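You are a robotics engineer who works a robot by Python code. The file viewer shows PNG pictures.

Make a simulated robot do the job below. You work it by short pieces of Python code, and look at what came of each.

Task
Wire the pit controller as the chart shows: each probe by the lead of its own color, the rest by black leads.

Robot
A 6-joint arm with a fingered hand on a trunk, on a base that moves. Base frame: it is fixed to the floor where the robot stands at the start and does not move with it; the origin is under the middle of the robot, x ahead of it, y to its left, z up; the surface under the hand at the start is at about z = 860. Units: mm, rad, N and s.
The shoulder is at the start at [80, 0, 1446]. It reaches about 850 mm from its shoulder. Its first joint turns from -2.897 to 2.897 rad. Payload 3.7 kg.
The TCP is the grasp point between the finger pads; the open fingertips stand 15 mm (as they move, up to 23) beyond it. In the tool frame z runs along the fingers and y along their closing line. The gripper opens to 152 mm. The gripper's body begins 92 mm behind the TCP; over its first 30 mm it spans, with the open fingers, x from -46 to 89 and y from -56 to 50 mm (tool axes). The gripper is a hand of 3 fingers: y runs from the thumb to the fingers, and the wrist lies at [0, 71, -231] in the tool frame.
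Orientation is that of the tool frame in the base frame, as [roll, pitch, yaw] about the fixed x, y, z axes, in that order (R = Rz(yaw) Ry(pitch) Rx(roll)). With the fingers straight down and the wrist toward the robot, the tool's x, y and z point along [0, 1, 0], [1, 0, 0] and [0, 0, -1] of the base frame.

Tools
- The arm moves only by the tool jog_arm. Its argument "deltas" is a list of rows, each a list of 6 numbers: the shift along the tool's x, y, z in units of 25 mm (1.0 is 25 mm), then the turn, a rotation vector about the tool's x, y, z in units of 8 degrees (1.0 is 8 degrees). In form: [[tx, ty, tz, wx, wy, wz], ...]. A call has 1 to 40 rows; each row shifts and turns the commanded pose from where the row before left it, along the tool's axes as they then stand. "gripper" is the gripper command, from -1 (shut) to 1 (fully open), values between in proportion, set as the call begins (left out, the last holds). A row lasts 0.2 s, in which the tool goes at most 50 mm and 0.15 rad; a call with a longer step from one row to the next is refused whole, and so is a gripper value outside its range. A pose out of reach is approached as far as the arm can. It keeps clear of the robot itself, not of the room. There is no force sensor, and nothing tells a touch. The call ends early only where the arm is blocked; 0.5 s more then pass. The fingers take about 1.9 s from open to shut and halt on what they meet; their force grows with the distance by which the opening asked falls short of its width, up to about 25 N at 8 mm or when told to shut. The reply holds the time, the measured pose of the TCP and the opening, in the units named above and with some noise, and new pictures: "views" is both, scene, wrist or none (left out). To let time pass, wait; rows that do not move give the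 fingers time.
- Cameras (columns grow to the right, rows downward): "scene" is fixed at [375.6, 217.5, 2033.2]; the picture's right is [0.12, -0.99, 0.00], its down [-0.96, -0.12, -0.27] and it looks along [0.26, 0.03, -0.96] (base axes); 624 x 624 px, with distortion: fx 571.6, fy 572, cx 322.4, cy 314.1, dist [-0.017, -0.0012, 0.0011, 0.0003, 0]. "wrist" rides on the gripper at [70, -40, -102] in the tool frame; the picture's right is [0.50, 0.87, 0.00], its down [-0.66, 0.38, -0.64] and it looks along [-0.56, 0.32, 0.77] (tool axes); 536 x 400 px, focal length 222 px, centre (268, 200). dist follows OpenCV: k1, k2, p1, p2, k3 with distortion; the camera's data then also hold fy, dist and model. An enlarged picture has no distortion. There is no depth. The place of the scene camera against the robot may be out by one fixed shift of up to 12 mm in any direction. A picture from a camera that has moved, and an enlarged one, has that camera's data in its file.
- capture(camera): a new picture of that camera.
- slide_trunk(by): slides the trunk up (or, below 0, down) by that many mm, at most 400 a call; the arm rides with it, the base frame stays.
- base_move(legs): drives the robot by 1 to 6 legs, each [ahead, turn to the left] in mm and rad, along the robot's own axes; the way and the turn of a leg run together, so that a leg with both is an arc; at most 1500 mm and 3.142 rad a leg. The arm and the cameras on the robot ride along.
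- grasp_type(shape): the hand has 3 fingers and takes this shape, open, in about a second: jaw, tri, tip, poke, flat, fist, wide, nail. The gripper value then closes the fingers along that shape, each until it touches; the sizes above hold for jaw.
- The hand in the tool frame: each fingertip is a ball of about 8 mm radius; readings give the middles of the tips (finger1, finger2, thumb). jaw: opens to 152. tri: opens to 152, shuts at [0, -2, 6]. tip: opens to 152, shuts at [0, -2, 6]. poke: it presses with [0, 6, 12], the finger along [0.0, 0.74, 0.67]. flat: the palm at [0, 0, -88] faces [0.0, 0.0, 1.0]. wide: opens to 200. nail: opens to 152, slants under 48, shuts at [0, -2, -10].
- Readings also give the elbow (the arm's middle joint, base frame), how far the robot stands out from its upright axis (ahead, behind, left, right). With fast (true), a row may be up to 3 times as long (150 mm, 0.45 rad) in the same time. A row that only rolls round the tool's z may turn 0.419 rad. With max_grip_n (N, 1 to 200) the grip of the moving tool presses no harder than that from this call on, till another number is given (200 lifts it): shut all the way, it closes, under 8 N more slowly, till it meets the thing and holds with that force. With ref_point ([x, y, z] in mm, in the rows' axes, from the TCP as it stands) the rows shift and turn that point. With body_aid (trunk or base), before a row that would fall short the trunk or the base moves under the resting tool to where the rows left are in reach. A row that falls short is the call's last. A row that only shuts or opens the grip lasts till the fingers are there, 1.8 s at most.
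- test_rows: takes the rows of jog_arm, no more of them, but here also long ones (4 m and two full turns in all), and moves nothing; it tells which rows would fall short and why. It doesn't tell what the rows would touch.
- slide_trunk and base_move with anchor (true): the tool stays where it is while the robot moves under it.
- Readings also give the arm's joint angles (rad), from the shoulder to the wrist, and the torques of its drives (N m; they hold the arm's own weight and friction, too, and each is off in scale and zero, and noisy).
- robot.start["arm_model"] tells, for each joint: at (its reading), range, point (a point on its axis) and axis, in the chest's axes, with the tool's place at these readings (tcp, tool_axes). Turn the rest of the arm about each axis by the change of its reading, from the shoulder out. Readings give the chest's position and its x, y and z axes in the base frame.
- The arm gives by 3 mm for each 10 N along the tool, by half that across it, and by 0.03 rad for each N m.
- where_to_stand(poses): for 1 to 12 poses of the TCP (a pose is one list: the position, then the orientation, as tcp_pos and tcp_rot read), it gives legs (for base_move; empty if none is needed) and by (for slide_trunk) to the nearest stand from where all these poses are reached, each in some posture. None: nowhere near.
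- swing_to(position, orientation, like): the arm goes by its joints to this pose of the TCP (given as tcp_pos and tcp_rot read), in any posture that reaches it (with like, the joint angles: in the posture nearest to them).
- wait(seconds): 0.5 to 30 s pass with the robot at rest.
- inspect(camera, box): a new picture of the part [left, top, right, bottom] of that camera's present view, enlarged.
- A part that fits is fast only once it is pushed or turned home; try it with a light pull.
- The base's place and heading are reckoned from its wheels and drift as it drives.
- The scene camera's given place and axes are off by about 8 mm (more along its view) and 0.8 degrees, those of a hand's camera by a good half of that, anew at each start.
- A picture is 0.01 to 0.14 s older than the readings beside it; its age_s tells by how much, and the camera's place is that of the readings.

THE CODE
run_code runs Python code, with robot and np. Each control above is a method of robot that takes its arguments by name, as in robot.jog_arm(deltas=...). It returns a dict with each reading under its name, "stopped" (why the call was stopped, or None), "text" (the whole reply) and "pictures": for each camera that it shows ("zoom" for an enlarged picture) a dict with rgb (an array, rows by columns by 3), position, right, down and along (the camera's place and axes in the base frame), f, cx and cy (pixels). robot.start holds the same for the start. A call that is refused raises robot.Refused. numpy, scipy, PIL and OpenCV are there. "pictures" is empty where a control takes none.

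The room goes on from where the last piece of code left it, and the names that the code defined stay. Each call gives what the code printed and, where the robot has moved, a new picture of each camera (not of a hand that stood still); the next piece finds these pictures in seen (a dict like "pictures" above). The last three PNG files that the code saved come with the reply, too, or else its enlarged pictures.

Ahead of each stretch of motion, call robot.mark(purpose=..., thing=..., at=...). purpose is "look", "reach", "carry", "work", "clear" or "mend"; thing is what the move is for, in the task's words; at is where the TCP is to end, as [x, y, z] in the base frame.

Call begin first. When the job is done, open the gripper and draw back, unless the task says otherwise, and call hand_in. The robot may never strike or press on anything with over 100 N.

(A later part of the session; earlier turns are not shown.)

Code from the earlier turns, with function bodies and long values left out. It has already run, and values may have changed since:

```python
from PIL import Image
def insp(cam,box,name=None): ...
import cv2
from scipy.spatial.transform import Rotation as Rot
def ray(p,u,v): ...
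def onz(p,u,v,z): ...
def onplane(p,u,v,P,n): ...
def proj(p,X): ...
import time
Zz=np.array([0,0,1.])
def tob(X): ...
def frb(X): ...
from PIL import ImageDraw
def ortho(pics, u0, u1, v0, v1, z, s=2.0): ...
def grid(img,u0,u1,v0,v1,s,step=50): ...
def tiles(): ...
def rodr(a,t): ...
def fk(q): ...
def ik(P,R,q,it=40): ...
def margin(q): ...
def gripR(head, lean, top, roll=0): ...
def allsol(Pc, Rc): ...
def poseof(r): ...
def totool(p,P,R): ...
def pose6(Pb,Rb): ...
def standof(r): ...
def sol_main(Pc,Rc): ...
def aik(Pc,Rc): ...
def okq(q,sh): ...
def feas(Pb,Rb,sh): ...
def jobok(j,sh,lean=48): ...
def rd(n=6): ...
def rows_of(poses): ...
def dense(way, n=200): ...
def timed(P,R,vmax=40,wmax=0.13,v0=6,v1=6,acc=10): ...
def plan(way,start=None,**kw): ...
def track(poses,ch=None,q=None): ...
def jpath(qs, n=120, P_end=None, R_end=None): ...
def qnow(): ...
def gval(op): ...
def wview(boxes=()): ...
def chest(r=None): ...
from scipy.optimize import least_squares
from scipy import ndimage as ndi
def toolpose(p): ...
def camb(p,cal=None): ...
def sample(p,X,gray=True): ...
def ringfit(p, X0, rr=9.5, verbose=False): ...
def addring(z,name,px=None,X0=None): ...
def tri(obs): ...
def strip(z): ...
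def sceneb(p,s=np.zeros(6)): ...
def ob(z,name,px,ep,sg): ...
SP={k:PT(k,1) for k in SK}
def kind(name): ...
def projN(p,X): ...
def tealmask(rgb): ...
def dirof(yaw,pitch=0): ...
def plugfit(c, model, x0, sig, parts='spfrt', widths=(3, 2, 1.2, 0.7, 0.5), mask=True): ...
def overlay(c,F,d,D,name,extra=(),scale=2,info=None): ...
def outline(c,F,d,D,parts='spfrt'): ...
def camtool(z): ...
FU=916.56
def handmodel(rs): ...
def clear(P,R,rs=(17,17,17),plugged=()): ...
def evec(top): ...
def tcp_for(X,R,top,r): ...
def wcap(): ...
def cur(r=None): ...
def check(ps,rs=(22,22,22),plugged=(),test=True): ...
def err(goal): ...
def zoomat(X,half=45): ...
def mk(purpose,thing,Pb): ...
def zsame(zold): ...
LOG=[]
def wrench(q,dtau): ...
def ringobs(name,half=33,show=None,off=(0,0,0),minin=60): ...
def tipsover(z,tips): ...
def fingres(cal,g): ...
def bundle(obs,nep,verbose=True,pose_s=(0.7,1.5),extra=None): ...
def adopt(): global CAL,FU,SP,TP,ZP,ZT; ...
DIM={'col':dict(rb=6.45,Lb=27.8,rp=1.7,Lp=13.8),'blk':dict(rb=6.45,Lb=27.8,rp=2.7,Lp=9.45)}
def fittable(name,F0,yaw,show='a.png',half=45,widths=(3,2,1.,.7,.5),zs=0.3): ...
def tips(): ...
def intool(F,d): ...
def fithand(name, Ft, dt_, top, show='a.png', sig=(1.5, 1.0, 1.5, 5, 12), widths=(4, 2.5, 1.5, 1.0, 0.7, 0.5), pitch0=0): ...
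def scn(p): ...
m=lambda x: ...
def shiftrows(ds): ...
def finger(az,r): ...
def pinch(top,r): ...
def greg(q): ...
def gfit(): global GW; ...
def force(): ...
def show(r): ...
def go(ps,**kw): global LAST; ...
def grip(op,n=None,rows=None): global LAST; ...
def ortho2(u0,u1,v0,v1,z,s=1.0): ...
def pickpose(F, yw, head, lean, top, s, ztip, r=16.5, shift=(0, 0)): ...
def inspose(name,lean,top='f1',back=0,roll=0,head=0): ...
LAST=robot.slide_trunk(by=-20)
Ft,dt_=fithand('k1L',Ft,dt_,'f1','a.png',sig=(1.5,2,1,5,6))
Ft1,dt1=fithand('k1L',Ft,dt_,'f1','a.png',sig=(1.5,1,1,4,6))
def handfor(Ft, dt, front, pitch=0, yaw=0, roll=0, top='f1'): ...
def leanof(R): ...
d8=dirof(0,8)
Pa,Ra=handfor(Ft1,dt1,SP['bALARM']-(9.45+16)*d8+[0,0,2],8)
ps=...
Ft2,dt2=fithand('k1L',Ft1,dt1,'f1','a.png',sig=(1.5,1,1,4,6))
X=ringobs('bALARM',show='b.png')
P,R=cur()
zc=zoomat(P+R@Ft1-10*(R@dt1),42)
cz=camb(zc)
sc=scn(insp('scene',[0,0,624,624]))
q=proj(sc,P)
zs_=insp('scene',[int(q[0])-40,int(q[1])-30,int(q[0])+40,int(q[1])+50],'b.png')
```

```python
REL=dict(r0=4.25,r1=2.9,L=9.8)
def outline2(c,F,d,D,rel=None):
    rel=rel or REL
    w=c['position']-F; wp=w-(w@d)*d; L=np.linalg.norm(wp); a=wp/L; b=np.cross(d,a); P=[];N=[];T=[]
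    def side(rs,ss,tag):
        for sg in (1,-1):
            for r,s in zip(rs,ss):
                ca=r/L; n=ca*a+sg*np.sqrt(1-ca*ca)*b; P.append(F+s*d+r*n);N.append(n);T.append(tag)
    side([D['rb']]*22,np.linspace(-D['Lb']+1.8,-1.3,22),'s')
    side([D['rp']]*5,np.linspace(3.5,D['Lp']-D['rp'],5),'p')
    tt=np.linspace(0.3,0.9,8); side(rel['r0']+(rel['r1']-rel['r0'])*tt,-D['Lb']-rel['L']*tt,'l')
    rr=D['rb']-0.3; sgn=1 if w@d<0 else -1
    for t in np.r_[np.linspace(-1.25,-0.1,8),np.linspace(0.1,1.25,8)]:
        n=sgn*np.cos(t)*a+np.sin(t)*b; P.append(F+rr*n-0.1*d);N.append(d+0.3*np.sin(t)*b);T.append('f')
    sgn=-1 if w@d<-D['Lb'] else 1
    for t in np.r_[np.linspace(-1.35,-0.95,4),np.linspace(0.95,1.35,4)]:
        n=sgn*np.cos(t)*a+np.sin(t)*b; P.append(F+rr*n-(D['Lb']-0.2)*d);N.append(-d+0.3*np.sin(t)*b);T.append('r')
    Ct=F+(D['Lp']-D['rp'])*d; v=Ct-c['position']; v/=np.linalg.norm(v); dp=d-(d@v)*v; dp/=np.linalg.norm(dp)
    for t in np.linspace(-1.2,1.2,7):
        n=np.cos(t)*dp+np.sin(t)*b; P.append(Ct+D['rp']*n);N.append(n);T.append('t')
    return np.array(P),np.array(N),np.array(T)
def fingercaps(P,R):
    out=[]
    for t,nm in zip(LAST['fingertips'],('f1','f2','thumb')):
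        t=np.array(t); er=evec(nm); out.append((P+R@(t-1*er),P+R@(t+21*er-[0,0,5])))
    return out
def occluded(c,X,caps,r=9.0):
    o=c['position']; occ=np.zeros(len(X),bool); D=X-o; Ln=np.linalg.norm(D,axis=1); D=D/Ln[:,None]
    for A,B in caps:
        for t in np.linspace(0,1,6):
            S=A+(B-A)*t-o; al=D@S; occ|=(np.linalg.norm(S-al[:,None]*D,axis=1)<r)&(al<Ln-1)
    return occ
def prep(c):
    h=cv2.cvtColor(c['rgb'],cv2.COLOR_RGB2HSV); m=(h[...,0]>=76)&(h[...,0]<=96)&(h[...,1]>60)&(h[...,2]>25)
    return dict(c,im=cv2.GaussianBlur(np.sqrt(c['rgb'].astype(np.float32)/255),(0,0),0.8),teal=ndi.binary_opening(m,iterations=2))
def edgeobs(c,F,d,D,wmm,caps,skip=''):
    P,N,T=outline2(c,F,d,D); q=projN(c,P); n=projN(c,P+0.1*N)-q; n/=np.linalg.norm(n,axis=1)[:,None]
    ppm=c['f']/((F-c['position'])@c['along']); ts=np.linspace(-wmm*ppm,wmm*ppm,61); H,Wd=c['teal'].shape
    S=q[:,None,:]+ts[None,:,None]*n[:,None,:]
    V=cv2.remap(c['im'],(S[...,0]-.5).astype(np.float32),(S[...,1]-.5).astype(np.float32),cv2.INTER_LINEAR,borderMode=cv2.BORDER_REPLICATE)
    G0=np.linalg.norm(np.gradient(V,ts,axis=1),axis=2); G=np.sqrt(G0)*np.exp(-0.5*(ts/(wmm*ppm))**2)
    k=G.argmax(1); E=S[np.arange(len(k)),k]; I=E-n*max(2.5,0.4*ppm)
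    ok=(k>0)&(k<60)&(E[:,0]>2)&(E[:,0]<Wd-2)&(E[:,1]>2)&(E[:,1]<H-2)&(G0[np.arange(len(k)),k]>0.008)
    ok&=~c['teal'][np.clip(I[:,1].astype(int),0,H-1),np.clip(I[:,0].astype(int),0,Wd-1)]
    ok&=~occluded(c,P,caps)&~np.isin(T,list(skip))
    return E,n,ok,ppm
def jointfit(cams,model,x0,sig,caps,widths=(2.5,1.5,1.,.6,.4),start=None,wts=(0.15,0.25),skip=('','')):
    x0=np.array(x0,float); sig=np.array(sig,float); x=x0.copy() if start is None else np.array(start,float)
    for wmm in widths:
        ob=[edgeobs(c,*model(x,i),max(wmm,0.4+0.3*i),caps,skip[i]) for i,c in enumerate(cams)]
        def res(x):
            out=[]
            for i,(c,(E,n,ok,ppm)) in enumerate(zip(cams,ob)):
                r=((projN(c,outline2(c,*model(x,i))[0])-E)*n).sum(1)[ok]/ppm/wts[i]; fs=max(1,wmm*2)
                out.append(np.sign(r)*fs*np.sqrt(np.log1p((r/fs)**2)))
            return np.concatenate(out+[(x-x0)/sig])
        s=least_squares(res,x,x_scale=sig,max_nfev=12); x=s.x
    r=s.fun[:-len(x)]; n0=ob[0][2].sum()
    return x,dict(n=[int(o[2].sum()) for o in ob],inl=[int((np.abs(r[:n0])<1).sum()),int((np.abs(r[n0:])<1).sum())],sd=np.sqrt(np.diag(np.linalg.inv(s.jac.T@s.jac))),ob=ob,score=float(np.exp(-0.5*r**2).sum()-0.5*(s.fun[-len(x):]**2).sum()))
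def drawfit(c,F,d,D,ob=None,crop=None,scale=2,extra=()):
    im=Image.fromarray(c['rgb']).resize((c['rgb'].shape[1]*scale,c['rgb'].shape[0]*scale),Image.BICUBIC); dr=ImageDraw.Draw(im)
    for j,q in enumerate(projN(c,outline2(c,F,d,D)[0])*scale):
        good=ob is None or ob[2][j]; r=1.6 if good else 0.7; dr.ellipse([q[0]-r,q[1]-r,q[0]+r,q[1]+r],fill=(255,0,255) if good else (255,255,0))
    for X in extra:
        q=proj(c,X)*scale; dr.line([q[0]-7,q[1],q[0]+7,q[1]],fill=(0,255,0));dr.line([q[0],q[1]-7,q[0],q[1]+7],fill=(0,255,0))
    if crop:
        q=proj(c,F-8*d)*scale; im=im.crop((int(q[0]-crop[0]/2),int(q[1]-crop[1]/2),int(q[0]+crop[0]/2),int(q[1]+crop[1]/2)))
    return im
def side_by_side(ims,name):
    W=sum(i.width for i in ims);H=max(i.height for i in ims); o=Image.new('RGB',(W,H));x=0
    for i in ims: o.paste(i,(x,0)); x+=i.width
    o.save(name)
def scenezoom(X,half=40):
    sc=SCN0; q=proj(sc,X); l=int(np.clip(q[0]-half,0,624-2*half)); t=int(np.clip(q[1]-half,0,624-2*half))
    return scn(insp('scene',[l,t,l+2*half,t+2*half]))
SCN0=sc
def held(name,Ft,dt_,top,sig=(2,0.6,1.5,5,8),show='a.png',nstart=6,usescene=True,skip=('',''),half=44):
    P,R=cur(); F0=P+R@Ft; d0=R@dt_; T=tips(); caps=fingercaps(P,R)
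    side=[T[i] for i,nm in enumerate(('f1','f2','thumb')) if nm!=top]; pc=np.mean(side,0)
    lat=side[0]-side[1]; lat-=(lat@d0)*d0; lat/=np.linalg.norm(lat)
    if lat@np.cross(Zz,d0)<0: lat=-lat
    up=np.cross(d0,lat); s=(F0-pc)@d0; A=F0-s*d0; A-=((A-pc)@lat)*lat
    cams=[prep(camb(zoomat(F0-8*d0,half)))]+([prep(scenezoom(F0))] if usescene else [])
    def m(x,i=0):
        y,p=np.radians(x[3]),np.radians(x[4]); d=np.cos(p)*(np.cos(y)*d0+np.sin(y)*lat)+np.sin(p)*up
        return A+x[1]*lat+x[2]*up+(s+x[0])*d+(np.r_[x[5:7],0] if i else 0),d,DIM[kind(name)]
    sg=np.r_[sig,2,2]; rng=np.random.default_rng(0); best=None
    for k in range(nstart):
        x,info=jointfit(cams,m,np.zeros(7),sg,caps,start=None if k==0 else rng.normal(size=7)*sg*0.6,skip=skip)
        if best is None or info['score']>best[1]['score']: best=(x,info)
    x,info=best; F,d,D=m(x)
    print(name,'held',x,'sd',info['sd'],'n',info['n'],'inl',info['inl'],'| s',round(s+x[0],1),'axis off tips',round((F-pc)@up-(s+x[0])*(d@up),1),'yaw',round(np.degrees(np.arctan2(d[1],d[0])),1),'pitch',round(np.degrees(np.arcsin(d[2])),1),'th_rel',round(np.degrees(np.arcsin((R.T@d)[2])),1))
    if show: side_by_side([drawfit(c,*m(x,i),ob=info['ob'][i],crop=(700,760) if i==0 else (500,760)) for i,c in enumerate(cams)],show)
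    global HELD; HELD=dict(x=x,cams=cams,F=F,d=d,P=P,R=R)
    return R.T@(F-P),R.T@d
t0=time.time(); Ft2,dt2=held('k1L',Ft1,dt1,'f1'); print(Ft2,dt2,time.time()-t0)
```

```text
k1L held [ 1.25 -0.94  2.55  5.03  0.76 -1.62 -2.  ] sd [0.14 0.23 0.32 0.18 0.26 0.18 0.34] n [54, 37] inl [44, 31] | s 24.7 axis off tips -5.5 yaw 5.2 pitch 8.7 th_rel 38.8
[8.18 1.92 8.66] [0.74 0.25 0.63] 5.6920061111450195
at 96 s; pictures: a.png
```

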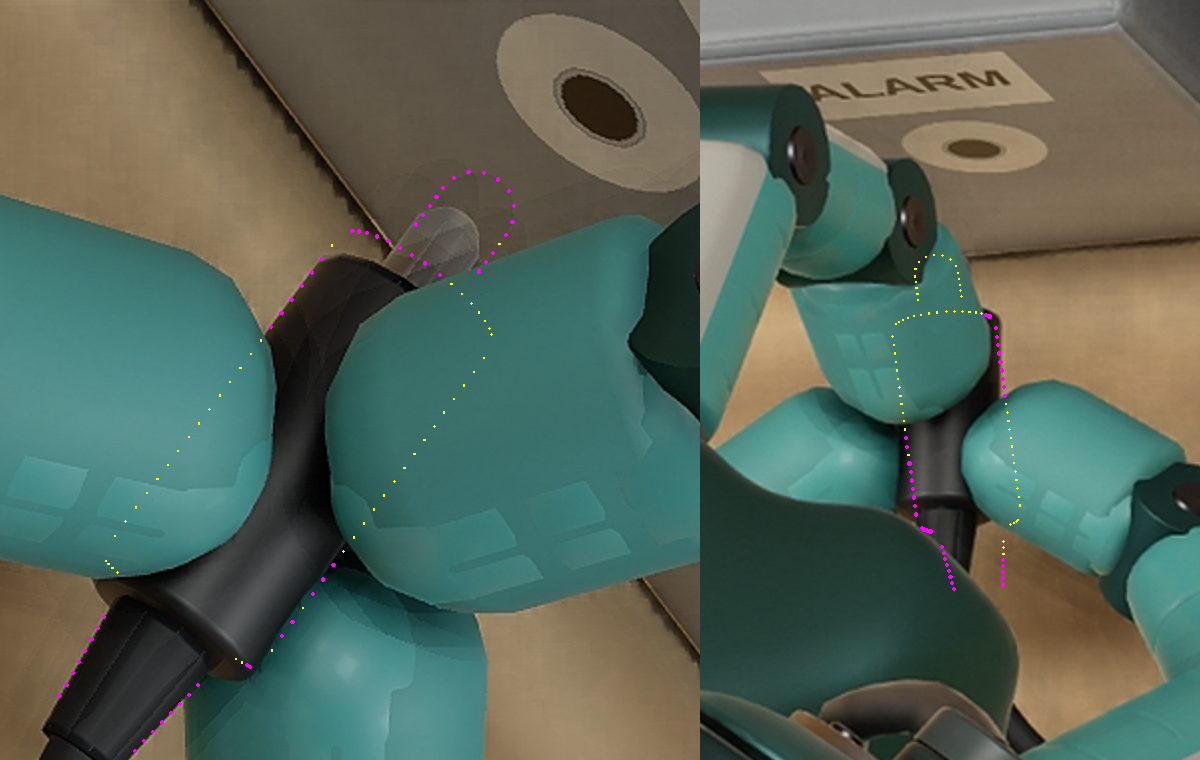

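```python
def colname(name): return {'k':'blk','r':'red','y':'yel','g':'gr','b':'blue','o':'or','w':'wh'}[name[0]]
def plugmask(rgb,col):
    h=cv2.cvtColor(cv2.GaussianBlur(rgb,(0,0),0.7),cv2.COLOR_RGB2HSV).astype(int); H,S,V=h[...,0],h[...,1],h[...,2]
    teal=(H>=77)&(H<=97)&(S>55)&(V>18)
    m={'blk':((V<68)&((S<105)|(V<30)))|((S<32)&(V<150)&((H>95)|(S<12))),
       'red':((H<=6)|(H>=172))&(S>130),'or':(H>=7)&(H<=17)&(S>175),'yel':(H>=21)&(H<=32)&(S>165),
       'gr':(H>=55)&(H<=75)&(S>100),'blue':(H>=102)&(H<=122)&(S>110),'wh':(S<48)&(V>125)}[col]&~teal
    m=ndi.binary_fill_holes(ndi.binary_closing(ndi.binary_opening(m,iterations=1),iterations=1))
    return m,ndi.binary_opening(teal,iterations=1)
def sdf(s,r,D,pin=False):
    a=np.abs(s+D['Lb']/2)-(D['Lb']/2-0.7); b=r-(D['rb']-0.7)
    body=np.hypot(np.maximum(a,0),np.maximum(b,0))+np.minimum(np.maximum(a,b),0)-0.7
    t=np.clip((-D['Lb']-s)/REL['L'],0,1); a=np.maximum(-D['Lb']-REL['L']-s,s+D['Lb']-2); b=r-(REL['r0']+(REL['r1']-REL['r0'])*t)
    rel=np.hypot(np.maximum(a,0),np.maximum(b,0))+np.minimum(np.maximum(a,b),0)
    if pin: return np.hypot(s-np.clip(s,-2,D['Lp']-D['rp']),r)-D['rp']
    return np.minimum(body,rel)
TS=np.linspace(-9,9,73)
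def raydist(o,Dr,F,d,D,pin=False):
    w=o-F; b=Dr@d; t0=(b*(w@d)-Dr@w)/(1-b*b); t=t0[:,None]+TS[None,:]/np.sqrt(1-b*b)[:,None]
    s=w@d+t*b[:,None]; r=np.sqrt(np.maximum(w@w+2*t*(Dr@w)[:,None]+t*t-s*s,1e-9)); v=sdf(s,r,D,pin); k=v.argmin(1); i=np.arange(len(k))
    return v[i,k],s[i,k]
def raysof(c,E):
    Dr=c['along']+np.outer((E[:,0]-c['cx'])/c['f'],c['right'])+np.outer((E[:,1]-c['cy'])/c['f'],c['down']); return Dr/np.linalg.norm(Dr,axis=1)[:,None]
def boundary(c,col,F,d,D,caps,roi=6,nmax=260):
    m,teal=plugmask(c['rgb'],col); ms=ndi.gaussian_filter(m.astype(float),1.2); gy,gx=np.gradient(ms)
    E=np.vstack([k[:,0,:] for k in cv2.findContours(m.astype(np.uint8),cv2.RETR_LIST,cv2.CHAIN_APPROX_NONE)[0] if len(k)>25] or [np.zeros((0,2),int)])
    n=-np.c_[gx[E[:,1],E[:,0]],gy[E[:,1],E[:,0]]]; n/=np.linalg.norm(n,axis=1)[:,None]+1e-9; E=E+0.5+0.5*n; Hh,Ww=m.shape
    Dr=raysof(c,E); v,s=raydist(c['position'],Dr,F,d,D); k=(v<roi)&(s>-D['Lb']-REL['L']+2.5)&(E[:,0]>3)&(E[:,0]<Ww-3)&(E[:,1]>3)&(E[:,1]<Hh-3)
    E,n,Dr=E[k],n[k],Dr[k]
    tl=np.zeros(len(E),bool)
    for o in (2,3.5,5): O=E+o*n; tl|=teal[np.clip(O[:,1].astype(int),0,Hh-1),np.clip(O[:,0].astype(int),0,Ww-1)]
    # teal outside: true edge only where the nearest finger along that ray lies beyond the plug
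    w=c['position']-F; b=Dr@d; t0=(b*(w@d)-Dr@w)/(1-b*b); far=np.zeros(len(E),bool); near=np.zeros(len(E),bool)
    for A,B in caps:
        for t in np.linspace(0,1,6):
            S=A+(B-A)*t-c['position']; al=Dr@S; ds=np.linalg.norm(S-al[:,None]*Dr,axis=1)
            far|=(ds<10)&(al>t0+3); near|=(ds<11)&(al<=t0+3)
    true=~tl|(far&~near)
    st=max(1,len(E)//nmax); return E[::st],Dr[::st],true[::st]
def silfit(cams,col,model,x0,sig,caps,start=None,wts=(0.3,0.4),scales=(3,1.2,0.5,0.3),extra=None,rois=(7,4,2,1.2)):
    x0=np.array(x0,float); sig=np.array(sig,float); x=x0.copy() if start is None else np.array(start,float)
    for fs,roi in zip(scales,rois):
        ob=[boundary(c,col,*model(x,i),caps,roi) for i,c in enumerate(cams)]
        def res(x):
            out=[]
            for i,(c,(E,Dr,true)) in enumerate(zip(cams,ob)):
                v=raydist(c['position'],Dr,*model(x,i))[0]; v=np.where(true,v,np.maximum(v,0))
                out.append(np.sign(v)*fs*np.sqrt(np.log1p((v/fs)**2))/wts[i])
            return np.concatenate(out+[(x-x0)/sig]+([extra(x)] if extra else []))
        s=least_squares(res,x,x_scale=sig,max_nfev=15,diff_step=None); x=s.x
    inl=[int(((np.abs(raydist(c['position'],o[1],*model(x,i))[0])<0.3)&o[2]).sum()) for i,(c,o) in enumerate(zip(cams,ob))]
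    return x,dict(n=[int(o[2].sum()) for o in ob],inl=inl,sd=np.sqrt(np.diag(np.linalg.inv(s.jac.T@s.jac))),ob=ob)
def drawfit(c,F,d,D,ob=None,crop=None,scale=2,extra=()):
    im=Image.fromarray(c['rgb']).resize((c['rgb'].shape[1]*scale,c['rgb'].shape[0]*scale),Image.BICUBIC); dr=ImageDraw.Draw(im)
    if ob is not None:
        for q in ob[0][ob[2]]*scale: dr.point([q[0],q[1]],fill=(255,255,0)); dr.point([q[0]+1,q[1]],fill=(255,255,0))
    for q in projN(c,outline2(c,F,d,D)[0])*scale: r=1.3; dr.ellipse([q[0]-r,q[1]-r,q[0]+r,q[1]+r],fill=(255,0,255))
    for X in extra:
        q=proj(c,X)*scale; dr.line([q[0]-7,q[1],q[0]+7,q[1]],fill=(0,255,0));dr.line([q[0],q[1]-7,q[0],q[1]+7],fill=(0,255,0))
    if crop:
        q=proj(c,F-8*d)*scale; im=im.crop((int(q[0]-crop[0]/2),int(q[1]-crop[1]/2),int(q[0]+crop[0]/2),int(q[1]+crop[1]/2)))
    return im
def held(name,Ft,dt_,top,sig=(2,0.4,1.5,6,8),show='a.png',usescene=True,half=44,tip=None,**kw):
    P,R=cur(); F0=P+R@Ft; d0=R@dt_; T=tips(); caps=fingercaps(P,R)
    side=[T[i] for i,nm in enumerate(('f1','f2','thumb')) if nm!=top]; pc=np.mean(side,0)
    lat=side[0]-side[1]; lat-=(lat@d0)*d0; lat/=np.linalg.norm(lat)
    if lat@np.cross(Zz,d0)<0: lat=-lat
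    up=np.cross(d0,lat); s=(F0-pc)@d0; A=F0-s*d0; A-=((A-pc)@lat)*lat
    cams=[camb(zoomat(F0-8*d0,half))]+([scenezoom(F0)] if usescene else [])
    def m(x,i=0):
        y,p=np.radians(x[3]),np.radians(x[4]); d=np.cos(p)*(np.cos(y)*d0+np.sin(y)*lat)+np.sin(p)*up
        return A+x[1]*lat+x[2]*up+(s+x[0])*d+(np.r_[x[5:7],0] if i else 0),d,DIM[kind(name)]
    x,info=silfit(cams,colname(name),m,np.zeros(7),np.r_[sig,2,2],caps,**kw); F,d,D=m(x)
    print(name,'held',x,'sd',info['sd'],'n',info['n'],'inl',info['inl'],'| s',round(s+x[0],1),'axis off tips',round((F-pc)@up-(s+x[0])*(d@up),1),'yaw',round(np.degrees(np.arctan2(d[1],d[0])),1),'pitch',round(np.degrees(np.arcsin(d[2])),1),'th_rel',round(np.degrees(np.arcsin((R.T@d)[2])),1))
    if show: side_by_side([drawfit(c,*m(x,i),ob=info['ob'][i],crop=(640,720) if i==0 else (400,720)) for i,c in enumerate(cams)],show)
    global HELD; HELD=dict(x=x,cams=cams,F=F,d=d,P=P,R=R)
    return R.T@(F-P),R.T@d
t0=time.time(); Ft2,dt2=held('k1L',Ft1,dt1,'f1'); print(Ft2,dt2,time.time()-t0)
side_by_side([Image.fromarray((plugmask(c['rgb'],'blk')[0]*255).astype(np.uint8)).convert('RGB') for c in HELD['cams']],'b.png')
```

```text
k1L held [ 0.6  -1.41  2.45 -0.16 -5.08  8.39  2.69] sd [0.15 0.27 0.39 0.32 0.49 0.26 0.44] n [97, 37] inl [58, 10] | s 24.1 axis off tips -5.6 yaw 0.1 pitch 2.8 th_rel 45.2
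[ 5.07  3.21 10.36] [0.64 0.29 0.71] 2.727415084838867
at 96 s; pictures: a.png, b.png
```

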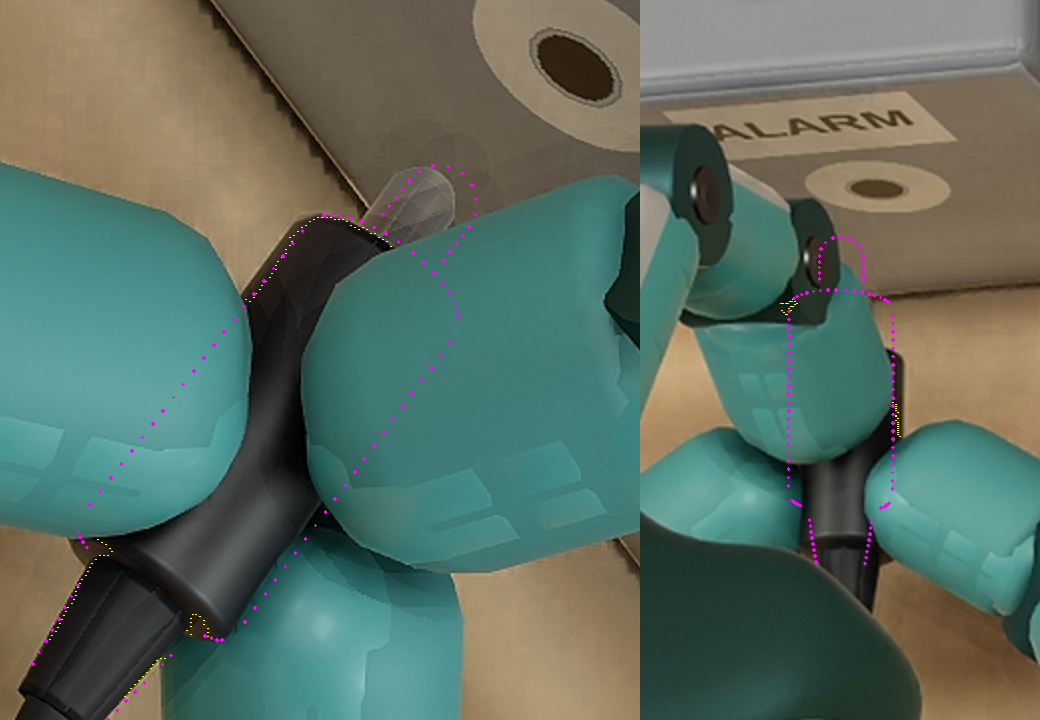

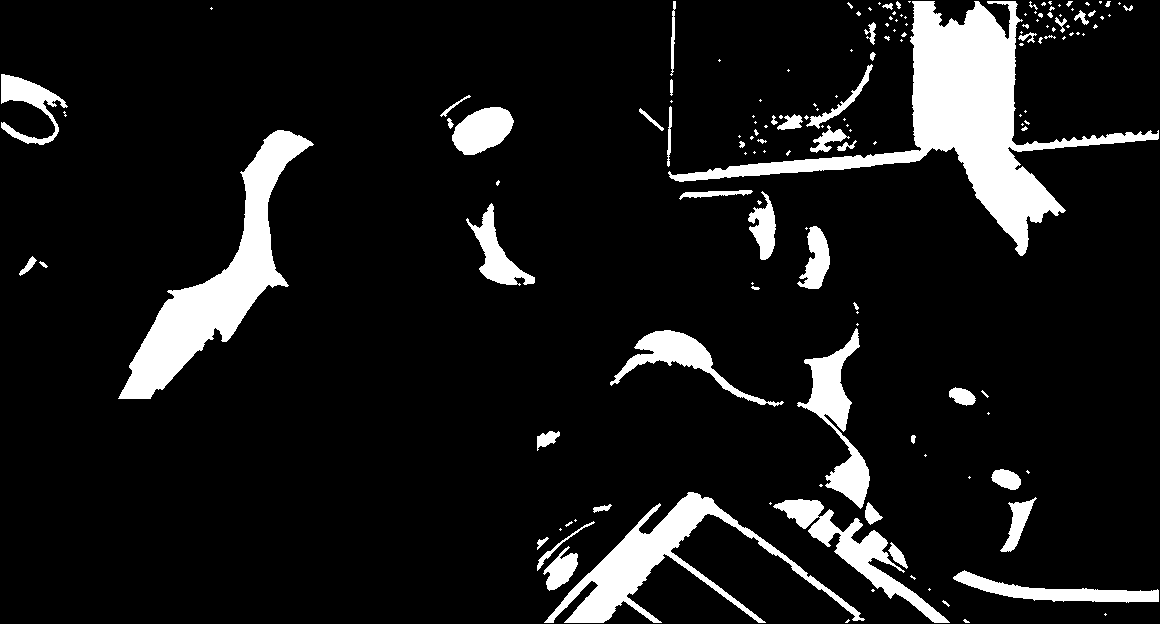

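```python
body=np.array([(500,313),(525,278),(550,243),(580,231),(610,238),(640,254),(658,266),(580,535),(540,594),(497,655),(470,677),(320,575),(326,590)])/2
pin=np.array([(627,238),(648,212),(668,187),(690,181),(712,190),(722,210),(719,238)])/2
rel=np.array([(343,593),(305,662),(270,728),(436,665),(390,717),(344,770)])/2
csc=scn(zs_); sbody=np.array([(326,192),(325,208),(323,225),(320,185),(274,258),(273,280)],float); srel=np.array([(313,290),(310,315)],float)
P,R=cur(); T=tips(); pc=(T[1]+T[2])/2; F0=P+R@Ft1
def res(x,v=False):
    F=x[:3]; d=dirof(x[3],x[4]); REL.update(r0=x[5],r1=x[6]); D=DIM['blk']
    r=[raydist(cz['position'],raysof(cz,np.vstack([body,rel])),F,d,D)[0]/0.12,raydist(cz['position'],raysof(cz,pin),F,d,D,pin=True)[0]/0.12,
       raydist(csc['position'],raysof(csc,np.vstack([sbody,srel])),F+np.r_[x[7:9],0],d,D)[0]/0.2,x[7:9]/4,(x[5:7]-[4.25,2.9])/0.4]
    if v: print([np.round(a,1) for a in r])
    return np.concatenate(r)
s=least_squares(res,np.r_[F0,-5,0,4.25,2.9,0,0],loss='soft_l1'); x=s.x; res(x,True); print(x,np.sqrt(np.diag(np.linalg.inv(s.jac.T@s.jac))))
F=x[:3]; d=dirof(x[3],x[4]); print('tips rel',[( round((t-F)@d,1),round((t-F)@np.cross(Zz,d),1),round((t-F)[2],1),round(np.linalg.norm(np.cross(t-F,d)),1)) for t in T])
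Ft2,dt2=intool(F,d); print(Ft2,dt2,'tip',F+9.45*d, 'ring',X)
side_by_side([drawfit(cz,F,d,DIM['blk'],crop=(640,720)),drawfit(csc,F+np.r_[x[7:9],0],d,DIM['blk'],crop=(400,720),extra=[SP['bALARM']])],'a.png')
```

```text
[array([-0.4,  0.1,  0.6,  0.8,  0.7,  0.2,  0.3, -0.3,  0.3,  0.2, -0.3,  0.7,  2.6, -3.2, -0.6,  1.5, -1.1, -0.1, -0.1]), array([-1.2, -2.1, -0.9, -0.3, -0.2, -1.5, -1.3]), array([ 0.5, -0.6, -2.8, -1.1, -1.6, -0.7, -1.1,  0.1]), array([0.5, 0.4]), array([-1.4, -0.3])]
[886.45 596.19 896.81   0.31   0.99   3.71   2.8    1.96   1.56] [0.17 0.22 0.32 0.29 0.38 0.25 0.13 0.29 0.41]
tips rel [(np.float64(-12.3), np.float64(0.6), np.float64(19.1), np.float64(19.3)), (np.float64(-25.3), np.float64(-10.8), np.float64(5.5), np.float64(12.4)), (np.float64(-23.8), np.float64(13.3), np.float64(6.3), np.float64(14.9))]
[ 4.03  2.5  11.25] [0.62 0.28 0.73] tip [895.9  596.24 896.97] ring [912.2  591.27 896.24]
at 96 s; pictures: a.png
```

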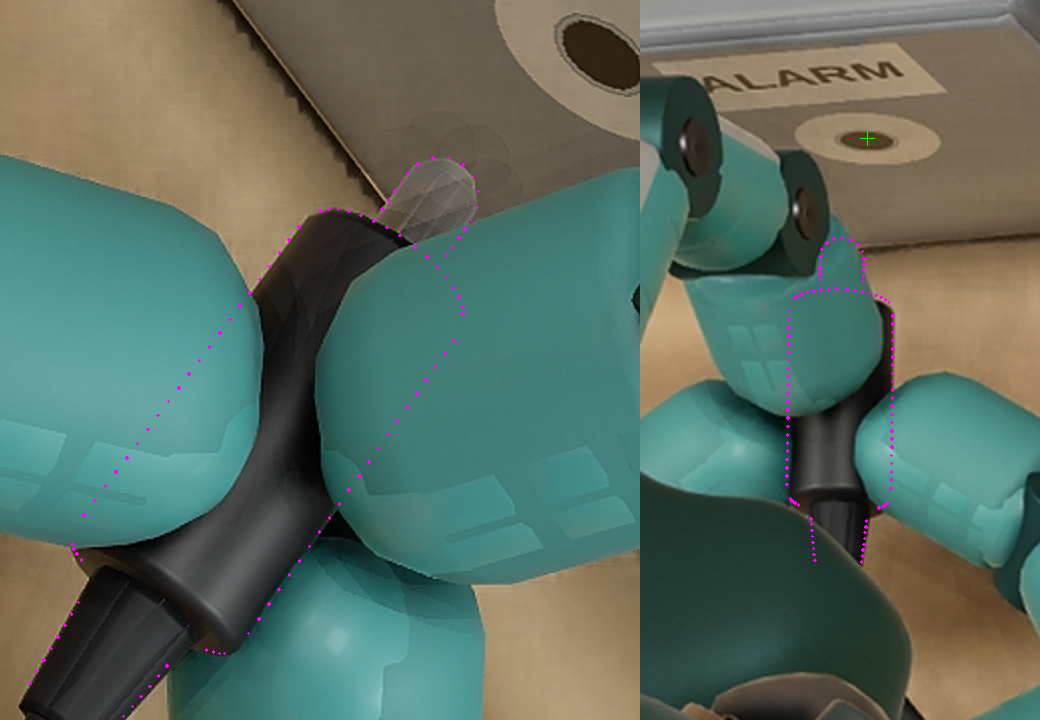

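```python
def ringpos(name,half=33,guess=None,show=None,r0=9.12):
    # ring centre in the present tool-based frame, depth from its size
    X0=SP[name] if guess is None else np.r_[FU,guess[1:]]
    z=zoomat(X0,half); c=camb(z); best=None
    for dv,dz in ((0,0),(-2.5,0),(2.5,0),(0,-2.5),(0,2.5),(-2.5,-2.5),(2.5,2.5),(-2.5,2.5),(2.5,-2.5)):
        try: X,rr,inl=ringfit(c,X0+np.array([0,dv,dz]),9.2)
        except Exception: continue
        if abs(rr-9.2)<.6 and (best is None or inl>best[2]): best=(X,rr,inl)
        if best and best[2]>100: break
    if best is None: print('no ring'); return None
    X,rr,inl=best; Xs=c['position']+(X-c['position'])*r0/rr
    print(name,'plane off',X-SP[name],'r',round(rr,3),'inl',inl,'scaled off',Xs-SP[name])
    if show: overlay(c,None,None,None,show,extra=[X])
    return Xs
HS=ringpos('bALARM',guess=X)
rayv=F-cz['position']; rayv/=np.linalg.norm(rayv); print(rayv)
Ft2,dt2=intool(F+1.0*rayv,d)
d7=dirof(0,7)
Pa,Ra=handfor(Ft2,dt2,HS-(9.45+5)*d7,7); print(Pa,leanof(Ra),clear(Pa,Ra,(10.5,14.7,13.6)))
ps=plan([(Pa,Ra)],vmax=10,wmax=0.05,v0=3,v1=2,acc=3)
if check(ps,(10.5,14.7,13.6)): go(ps)
HS=ringpos('bALARM',guess=HS)
P,R=cur(); F=P+R@Ft2; d=R@dt2; print('tip-hole',F+9.45*d-HS)
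cz=camb(zoomat(F-4*d,42)); csc=scenezoom(F)
drawfit(cz,F,d,DIM['blk'],extra=[HS]).save('a.png'); drawfit(csc,F+SP['bALARM']-HS,d,DIM['blk'],crop=(600,600),extra=[SP['bALARM']]).save('b.png')
```

```text
bALARM plane off [ 0.64 -3.99 -1.65] r 9.305 inl 120 scaled off [-1.07 -2.38  0.49]
[ 0.42 -0.53 -0.74]
[884.44 593.73 899.25] 54.1 {'table': (25.4, 'f23'), 'box': (11.6, 'f13'), 'probe': (159.4, 'f23'), 'chart': (284.2, 'f25')}
rows 4 clear {'table': (25.4, 'f23'), 'box': (11.6, 'f13'), 'probe': (159.4, 'f23'), 'chart': (284.2, 'f25')} margin [1.97 1.59 1.09 2.79 1.01 1.3 ] max dq 0.04 nan 0 elbow min z 1070 qend [-0.89  0.55  1.13 -0.02 -0.89  1.7 ]
every row is in reach
t 97.1 P [884.11 592.1  896.88] open 10.4 r [10.5, 13.5, 13.6] tz [-10.9, -10.3, -11.3] F [ 3.   2.2 -2.4] stopped None
  err [-0.33 -1.63 -2.38] mrad [ 2.19 -3.65 -3.13] q [-0.89  0.54  1.13 -0.02 -0.88  1.7 ]
bALARM plane off [ 0.64 -3.94 -1.35] r 9.181 inl 111 scaled off [ 0.07 -3.42 -0.7 ]
tip-hole [-6.42 -0.65 -1.72]
at 97 s; pictures: scene, wrist, a.png, b.png
```

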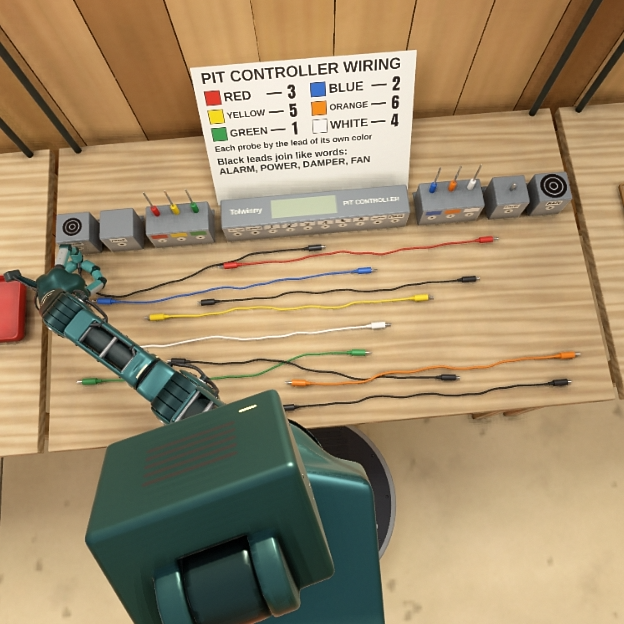

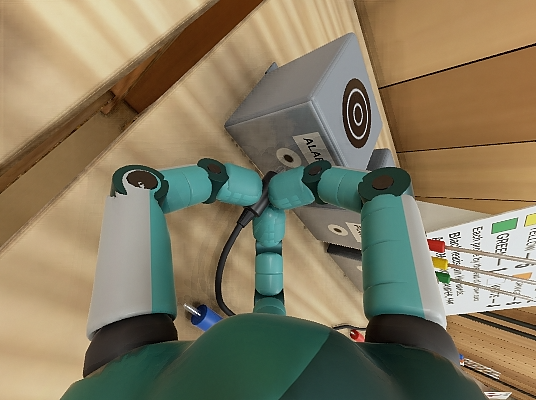

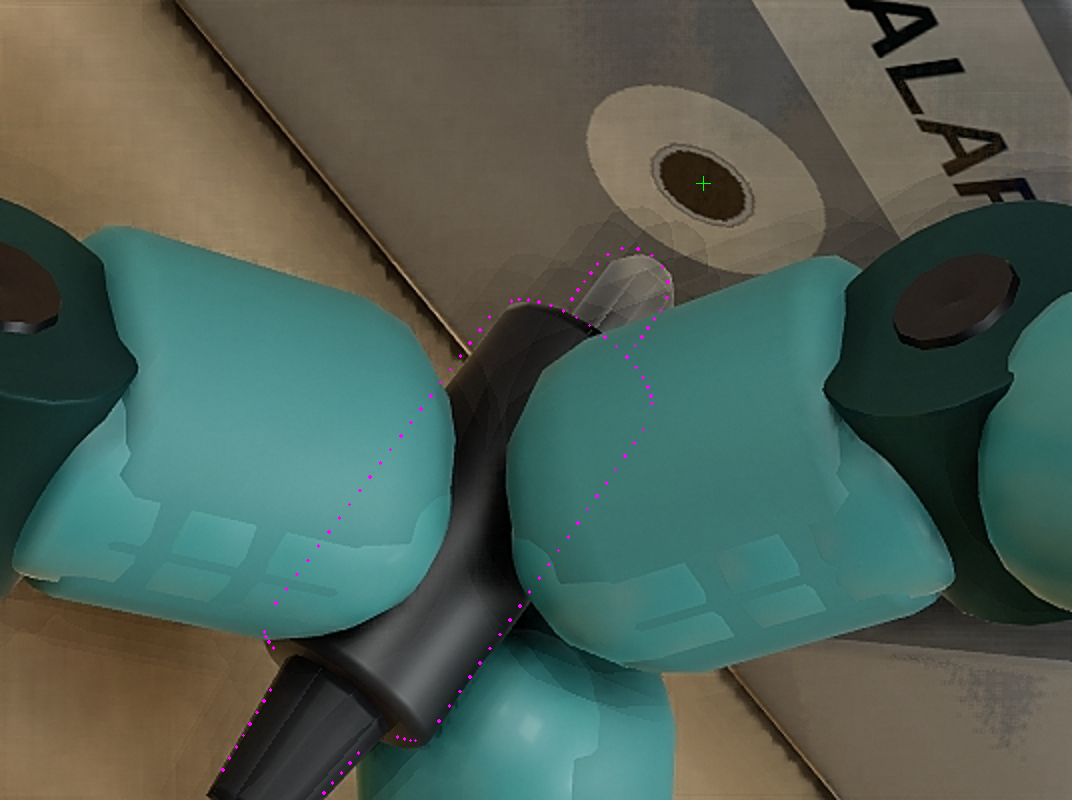

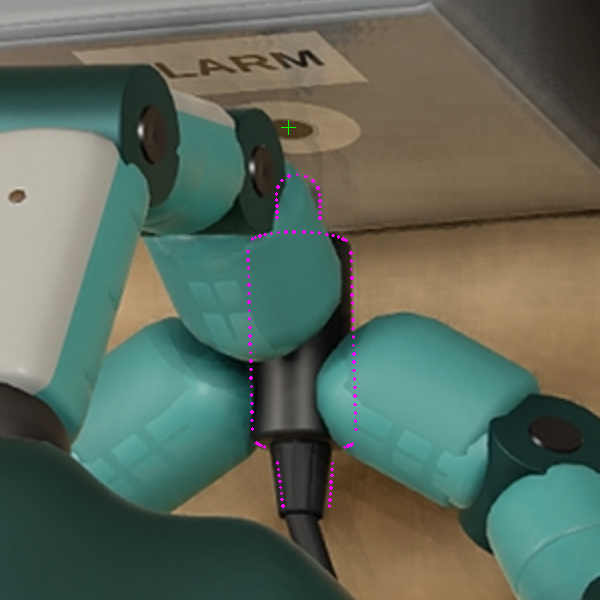

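```python
np.set_printoptions(precision=2,suppress=True,linewidth=200)
def jac(q):
    p,r,pts,axs=fk(q); Rc=chest()[1]; return np.vstack([Rc@np.cross(axs,p-pts).T,Rc@axs.T])
for L in LOG[-26:]:
    J=jac(L['q']); tw=lambda a,b:np.r_[a[0]-b[0],Rot.from_matrix(a[1]@b[1].T).as_rotvec()]
    dq=np.linalg.solve(J,tw(L['goal'],L['start'])); e=np.linalg.solve(J,tw(L['got'],L['goal']))
    print('move',np.round(dq*1000).astype(int),' err',np.round(e*1000,1),' xyz',np.round(L['got'][0]-L['goal'][0],1))
print(jac(qnow())[:3]/1000)
```

```text
move [  2   6 -85  -3  71 -40]  err [  3.5 -16.3  58.7   9.4 -31.5  19.5]  xyz [-2.4 -0.8  9.3]
move [ -40  102  -95 -131 -262 -368]  err [  7.9   8.3 -23.4  -3.6  11.2 -16.4]  xyz [ 3.5 -2.5 -1.6]
move [-11   5 -78 -19  52 -50]  err [ -1.3  -0.   16.1   4.8 -14.2   8.5]  xyz [-0.1  1.1  4.5]
move [-54 -30 168  52 -75 141]  err [-0.3 -4.4  4.1 -3.1  2.3  1.4]  xyz [-0.4 -0.7 -1.6]
move [  47   88 -261  -68  113 -121]  err [ 0.2  3.1 -4.   4.7 -1.3 -1.2]  xyz [0.  0.9 1.3]
move [  0  -8  73  15 -53  40]  err [-2.  -4.2 -1.8 -1.   7.1  0.3]  xyz [-1.2  0.4 -2.7]
move [  -1   68 -197  -46   80 -121]  err [-2.5 -1.5  9.4  3.2 -9.9  5.3]  xyz [-1.5  1.1  1.9]
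move [-205 -105  460  -91   52  922]  err [ 1.5 -6.6  3.9 -2.   3.2 -1.4]  xyz [-0.7 -1.5 -1.8]
move [   -8   865 -2032  -383   794  -933]  err [ -3.6  -4.2  21.8  -2.2 -11.3  12.2]  xyz [0.7 0.9 2.7]
move [-118  -73  178   80   46  292]  err [  2.2  10.6 -15.8   3.2   1.2  -4.7]  xyz [1.7 1.  1.6]
move [  81 -124  -26  169  216 -329]  err [ 0.7 -5.6 14.3 -0.7  3.1  7.1]  xyz [ 1.5 -0.5  1.3]
move [  61  -19  118   88 -113  -57]  err [ 2.6  1.   3.  -1.3 -8.2 -1.9]  xyz [ 0.  -1.4  0.9]
move [  -1   53 -267  -31  146 -161]  err [-1.2 -5.4 16.8  9.  -4.8  4.2]  xyz [-1.3  1.6  3.6]
move [  0   5 -49  -6  32 -31]  err [ 2.8  0.8  4.1  0.4 -3.5  1.5]  xyz [ 1.3 -0.8  1.5]
move [103   6  60  -5 149 246]  err [  2.9   1.1   4.    2.  -10.9   3.4]  xyz [-0.6 -1.1  1.3]
move [-16 -32 -16  -2  46 -23]  err [ 0.9  5.  -6.8 -0.8 -0.2 -4.6]  xyz [1.3 0.1 0.4]
move [    3   542 -1116  -244   165  -731]  err [ 1.7 -3.7  4.7 11.5  6.1  3. ]  xyz [1.5 1.  1. ]
move [  16   37 -147   -8   95  -56]  err [  3.  -15.1  31.8   5.1 -12.4   8.2]  xyz [-1.3 -1.3  1.1]
move [ -67  147 -316   17  171  -60]  err [  2.4 -20.1  43.1  -1.4 -18.   13.9]  xyz [-0.7 -1.9 -0.4]
move [-165  -68  384  -77 -134  706]  err [ 1.6  2.  -3.4  0.   1.9 -0.5]  xyz [ 1.2 -0.3  0.1]
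move [    5   466 -1061  -134   394  -392]  err [  0.2 -18.   37.1   0.3 -10.7   9.5]  xyz [-1.2 -1.2  0. ]
move [  -8  172 -382  -87   90 -271]  err [ -0.8  28.3 -63.5  -2.5  31.4 -17.6]  xyz [ 1.7  1.5 -0.4]
move [ -28 -161  396  107    3  358]  err [ 0.9  1.1 -8.2  0.8 -0.1  0.5]  xyz [-0.8 -0.8 -1.9]
move [ -407   456  -939 -1304   799  1831]  err [-2.7  4.2  3.1  1.3 -9.   0.8]  xyz [-0.8  2.1  2.4]
move [-11 -20 -37 -95 119  14]  err [ 0.2 -6.4 -0.4 -4.1 10.8  3.9]  xyz [-0.3 -1.6 -2.4]
[[ 0.41  0.29  0.11 -0.13  0.1  -0.05]
 [-0.47  0.34  0.13  0.12  0.13 -0.04]
 [ 0.    0.62  0.41 -0.1   0.15 -0.07]]
at 97 s; pictures: none, as the robot has not moved
```

```python
mk('work','black lead, left plug into ALARM box',P+12*d)
F0_=force()
LAST=robot.jog_arm(deltas=shiftrows([2*d+[0,0.9,0.8],3*d,3*d,2*d,2*d])); show(LAST)
P2,R2=cur(); print('moved',P2-P,'dF',force()-F0_)
F=P2+R2@Ft2; d=R2@dt2; print('tip-hole',F+9.45*d-HS)
cz=camb(zoomat(F-4*d,42)); csc=scenezoom(F)
drawfit(cz,F,d,DIM['blk'],extra=[HS]).save('a.png'); drawfit(csc,F+SP['bALARM']-HS,d,DIM['blk'],crop=(600,600),extra=[SP['bALARM']]).save('b.png')
```

```text
t 98.8 P [893.95 593.11 900.65] open 10.6 r [10.5, 14.4, 13.6] tz [-10.9, -11.4, -11.3] F [-4.2  2.2 -1.6] stopped None
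moved [9.85 0.92 3.79] dF [-7.24 -0.    0.84]
tip-hole [3.42 0.3  2.03]
at 99 s; pictures: scene, wrist, a.png, b.png
```

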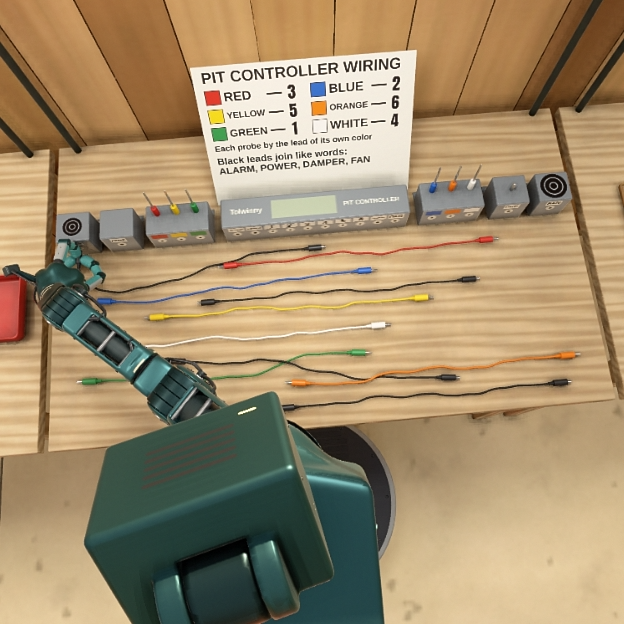

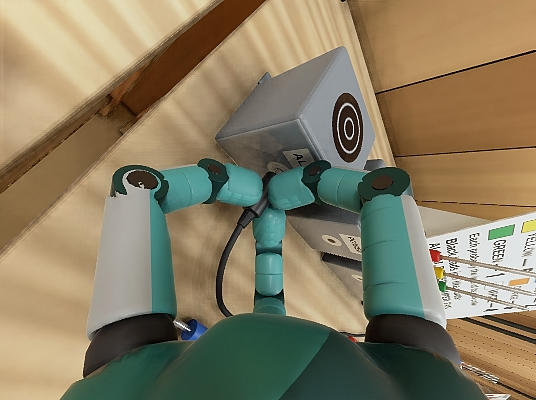

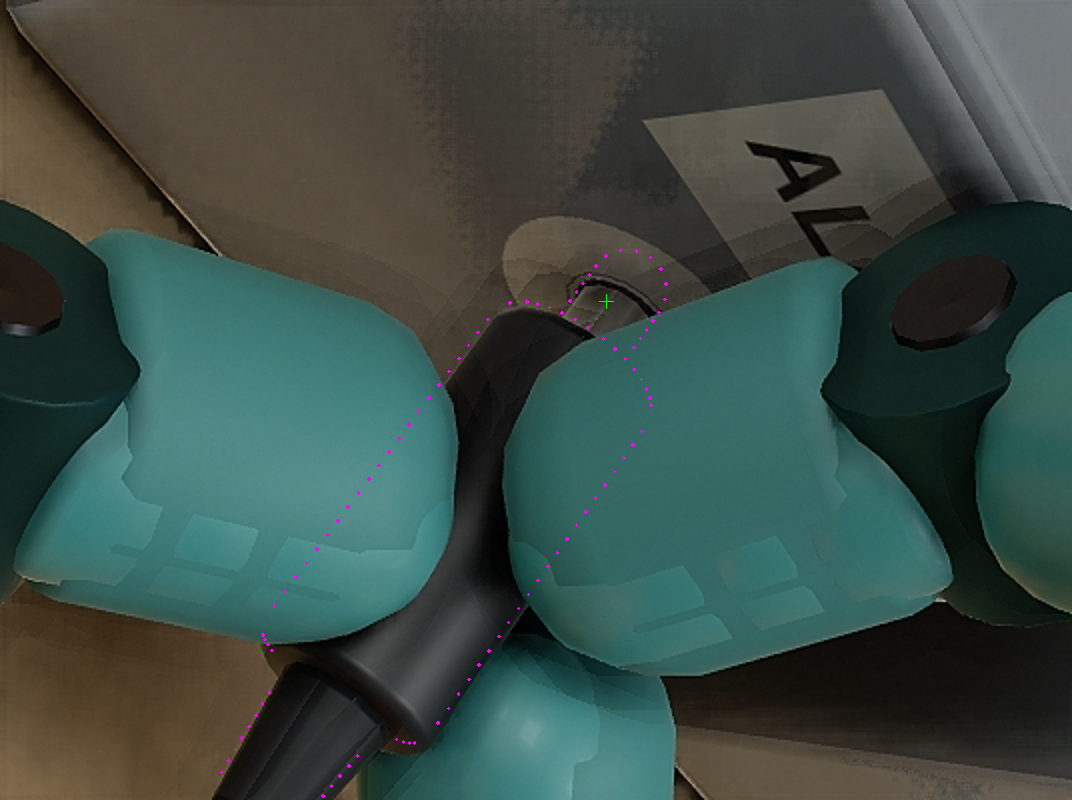

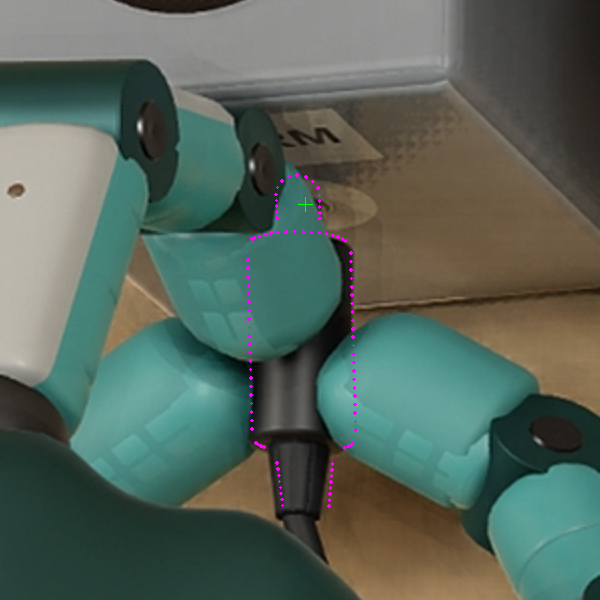

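```python
def look(name,Ft,dt,HS,sock,scene=True):
    P2,R2=cur(); F=P2+R2@Ft; d=R2@dt; print('front-hole',F-HS,'F',force(),'tips',LAST['fingertips'])
    cz=camb(zoomat(F-4*d,42)); ims=[drawfit(cz,F,d,DIM[kind(name)],extra=[HS],crop=(760,720))]
    if scene: ims.append(drawfit(scenezoom(F),F+SP[sock]-HS,d,DIM[kind(name)],crop=(480,720),extra=[SP[sock]]))
    side_by_side(ims,'a.png')
P,R=cur()
LAST=robot.jog_arm(deltas=shiftrows([[2,0,-0.2]]*4)); show(LAST)
print('moved',cur()[0]-P,'dF',force()-F0_); look('k1L',Ft2,dt2,HS,'bALARM')
```

```text
t 100.3 P [895.89 593.91 900.4 ] open 10.9 r [8.7, 14.4, 13.6] tz [-12.3, -11.4, -11.3] F [-14.3   1.4  -0.7] stopped None
moved [ 1.74  0.88 -0.26] dF [-17.26  -0.85   1.68]
front-hole [-4.01  1.23  0.64] F [-14.26   1.37  -0.75] tips [[7.7, 4.1, -12.3], [-12.8, 6.6, -11.4], [-0.4, -13.6, -11.3]]
at 100 s; pictures: scene, wrist, a.png
```

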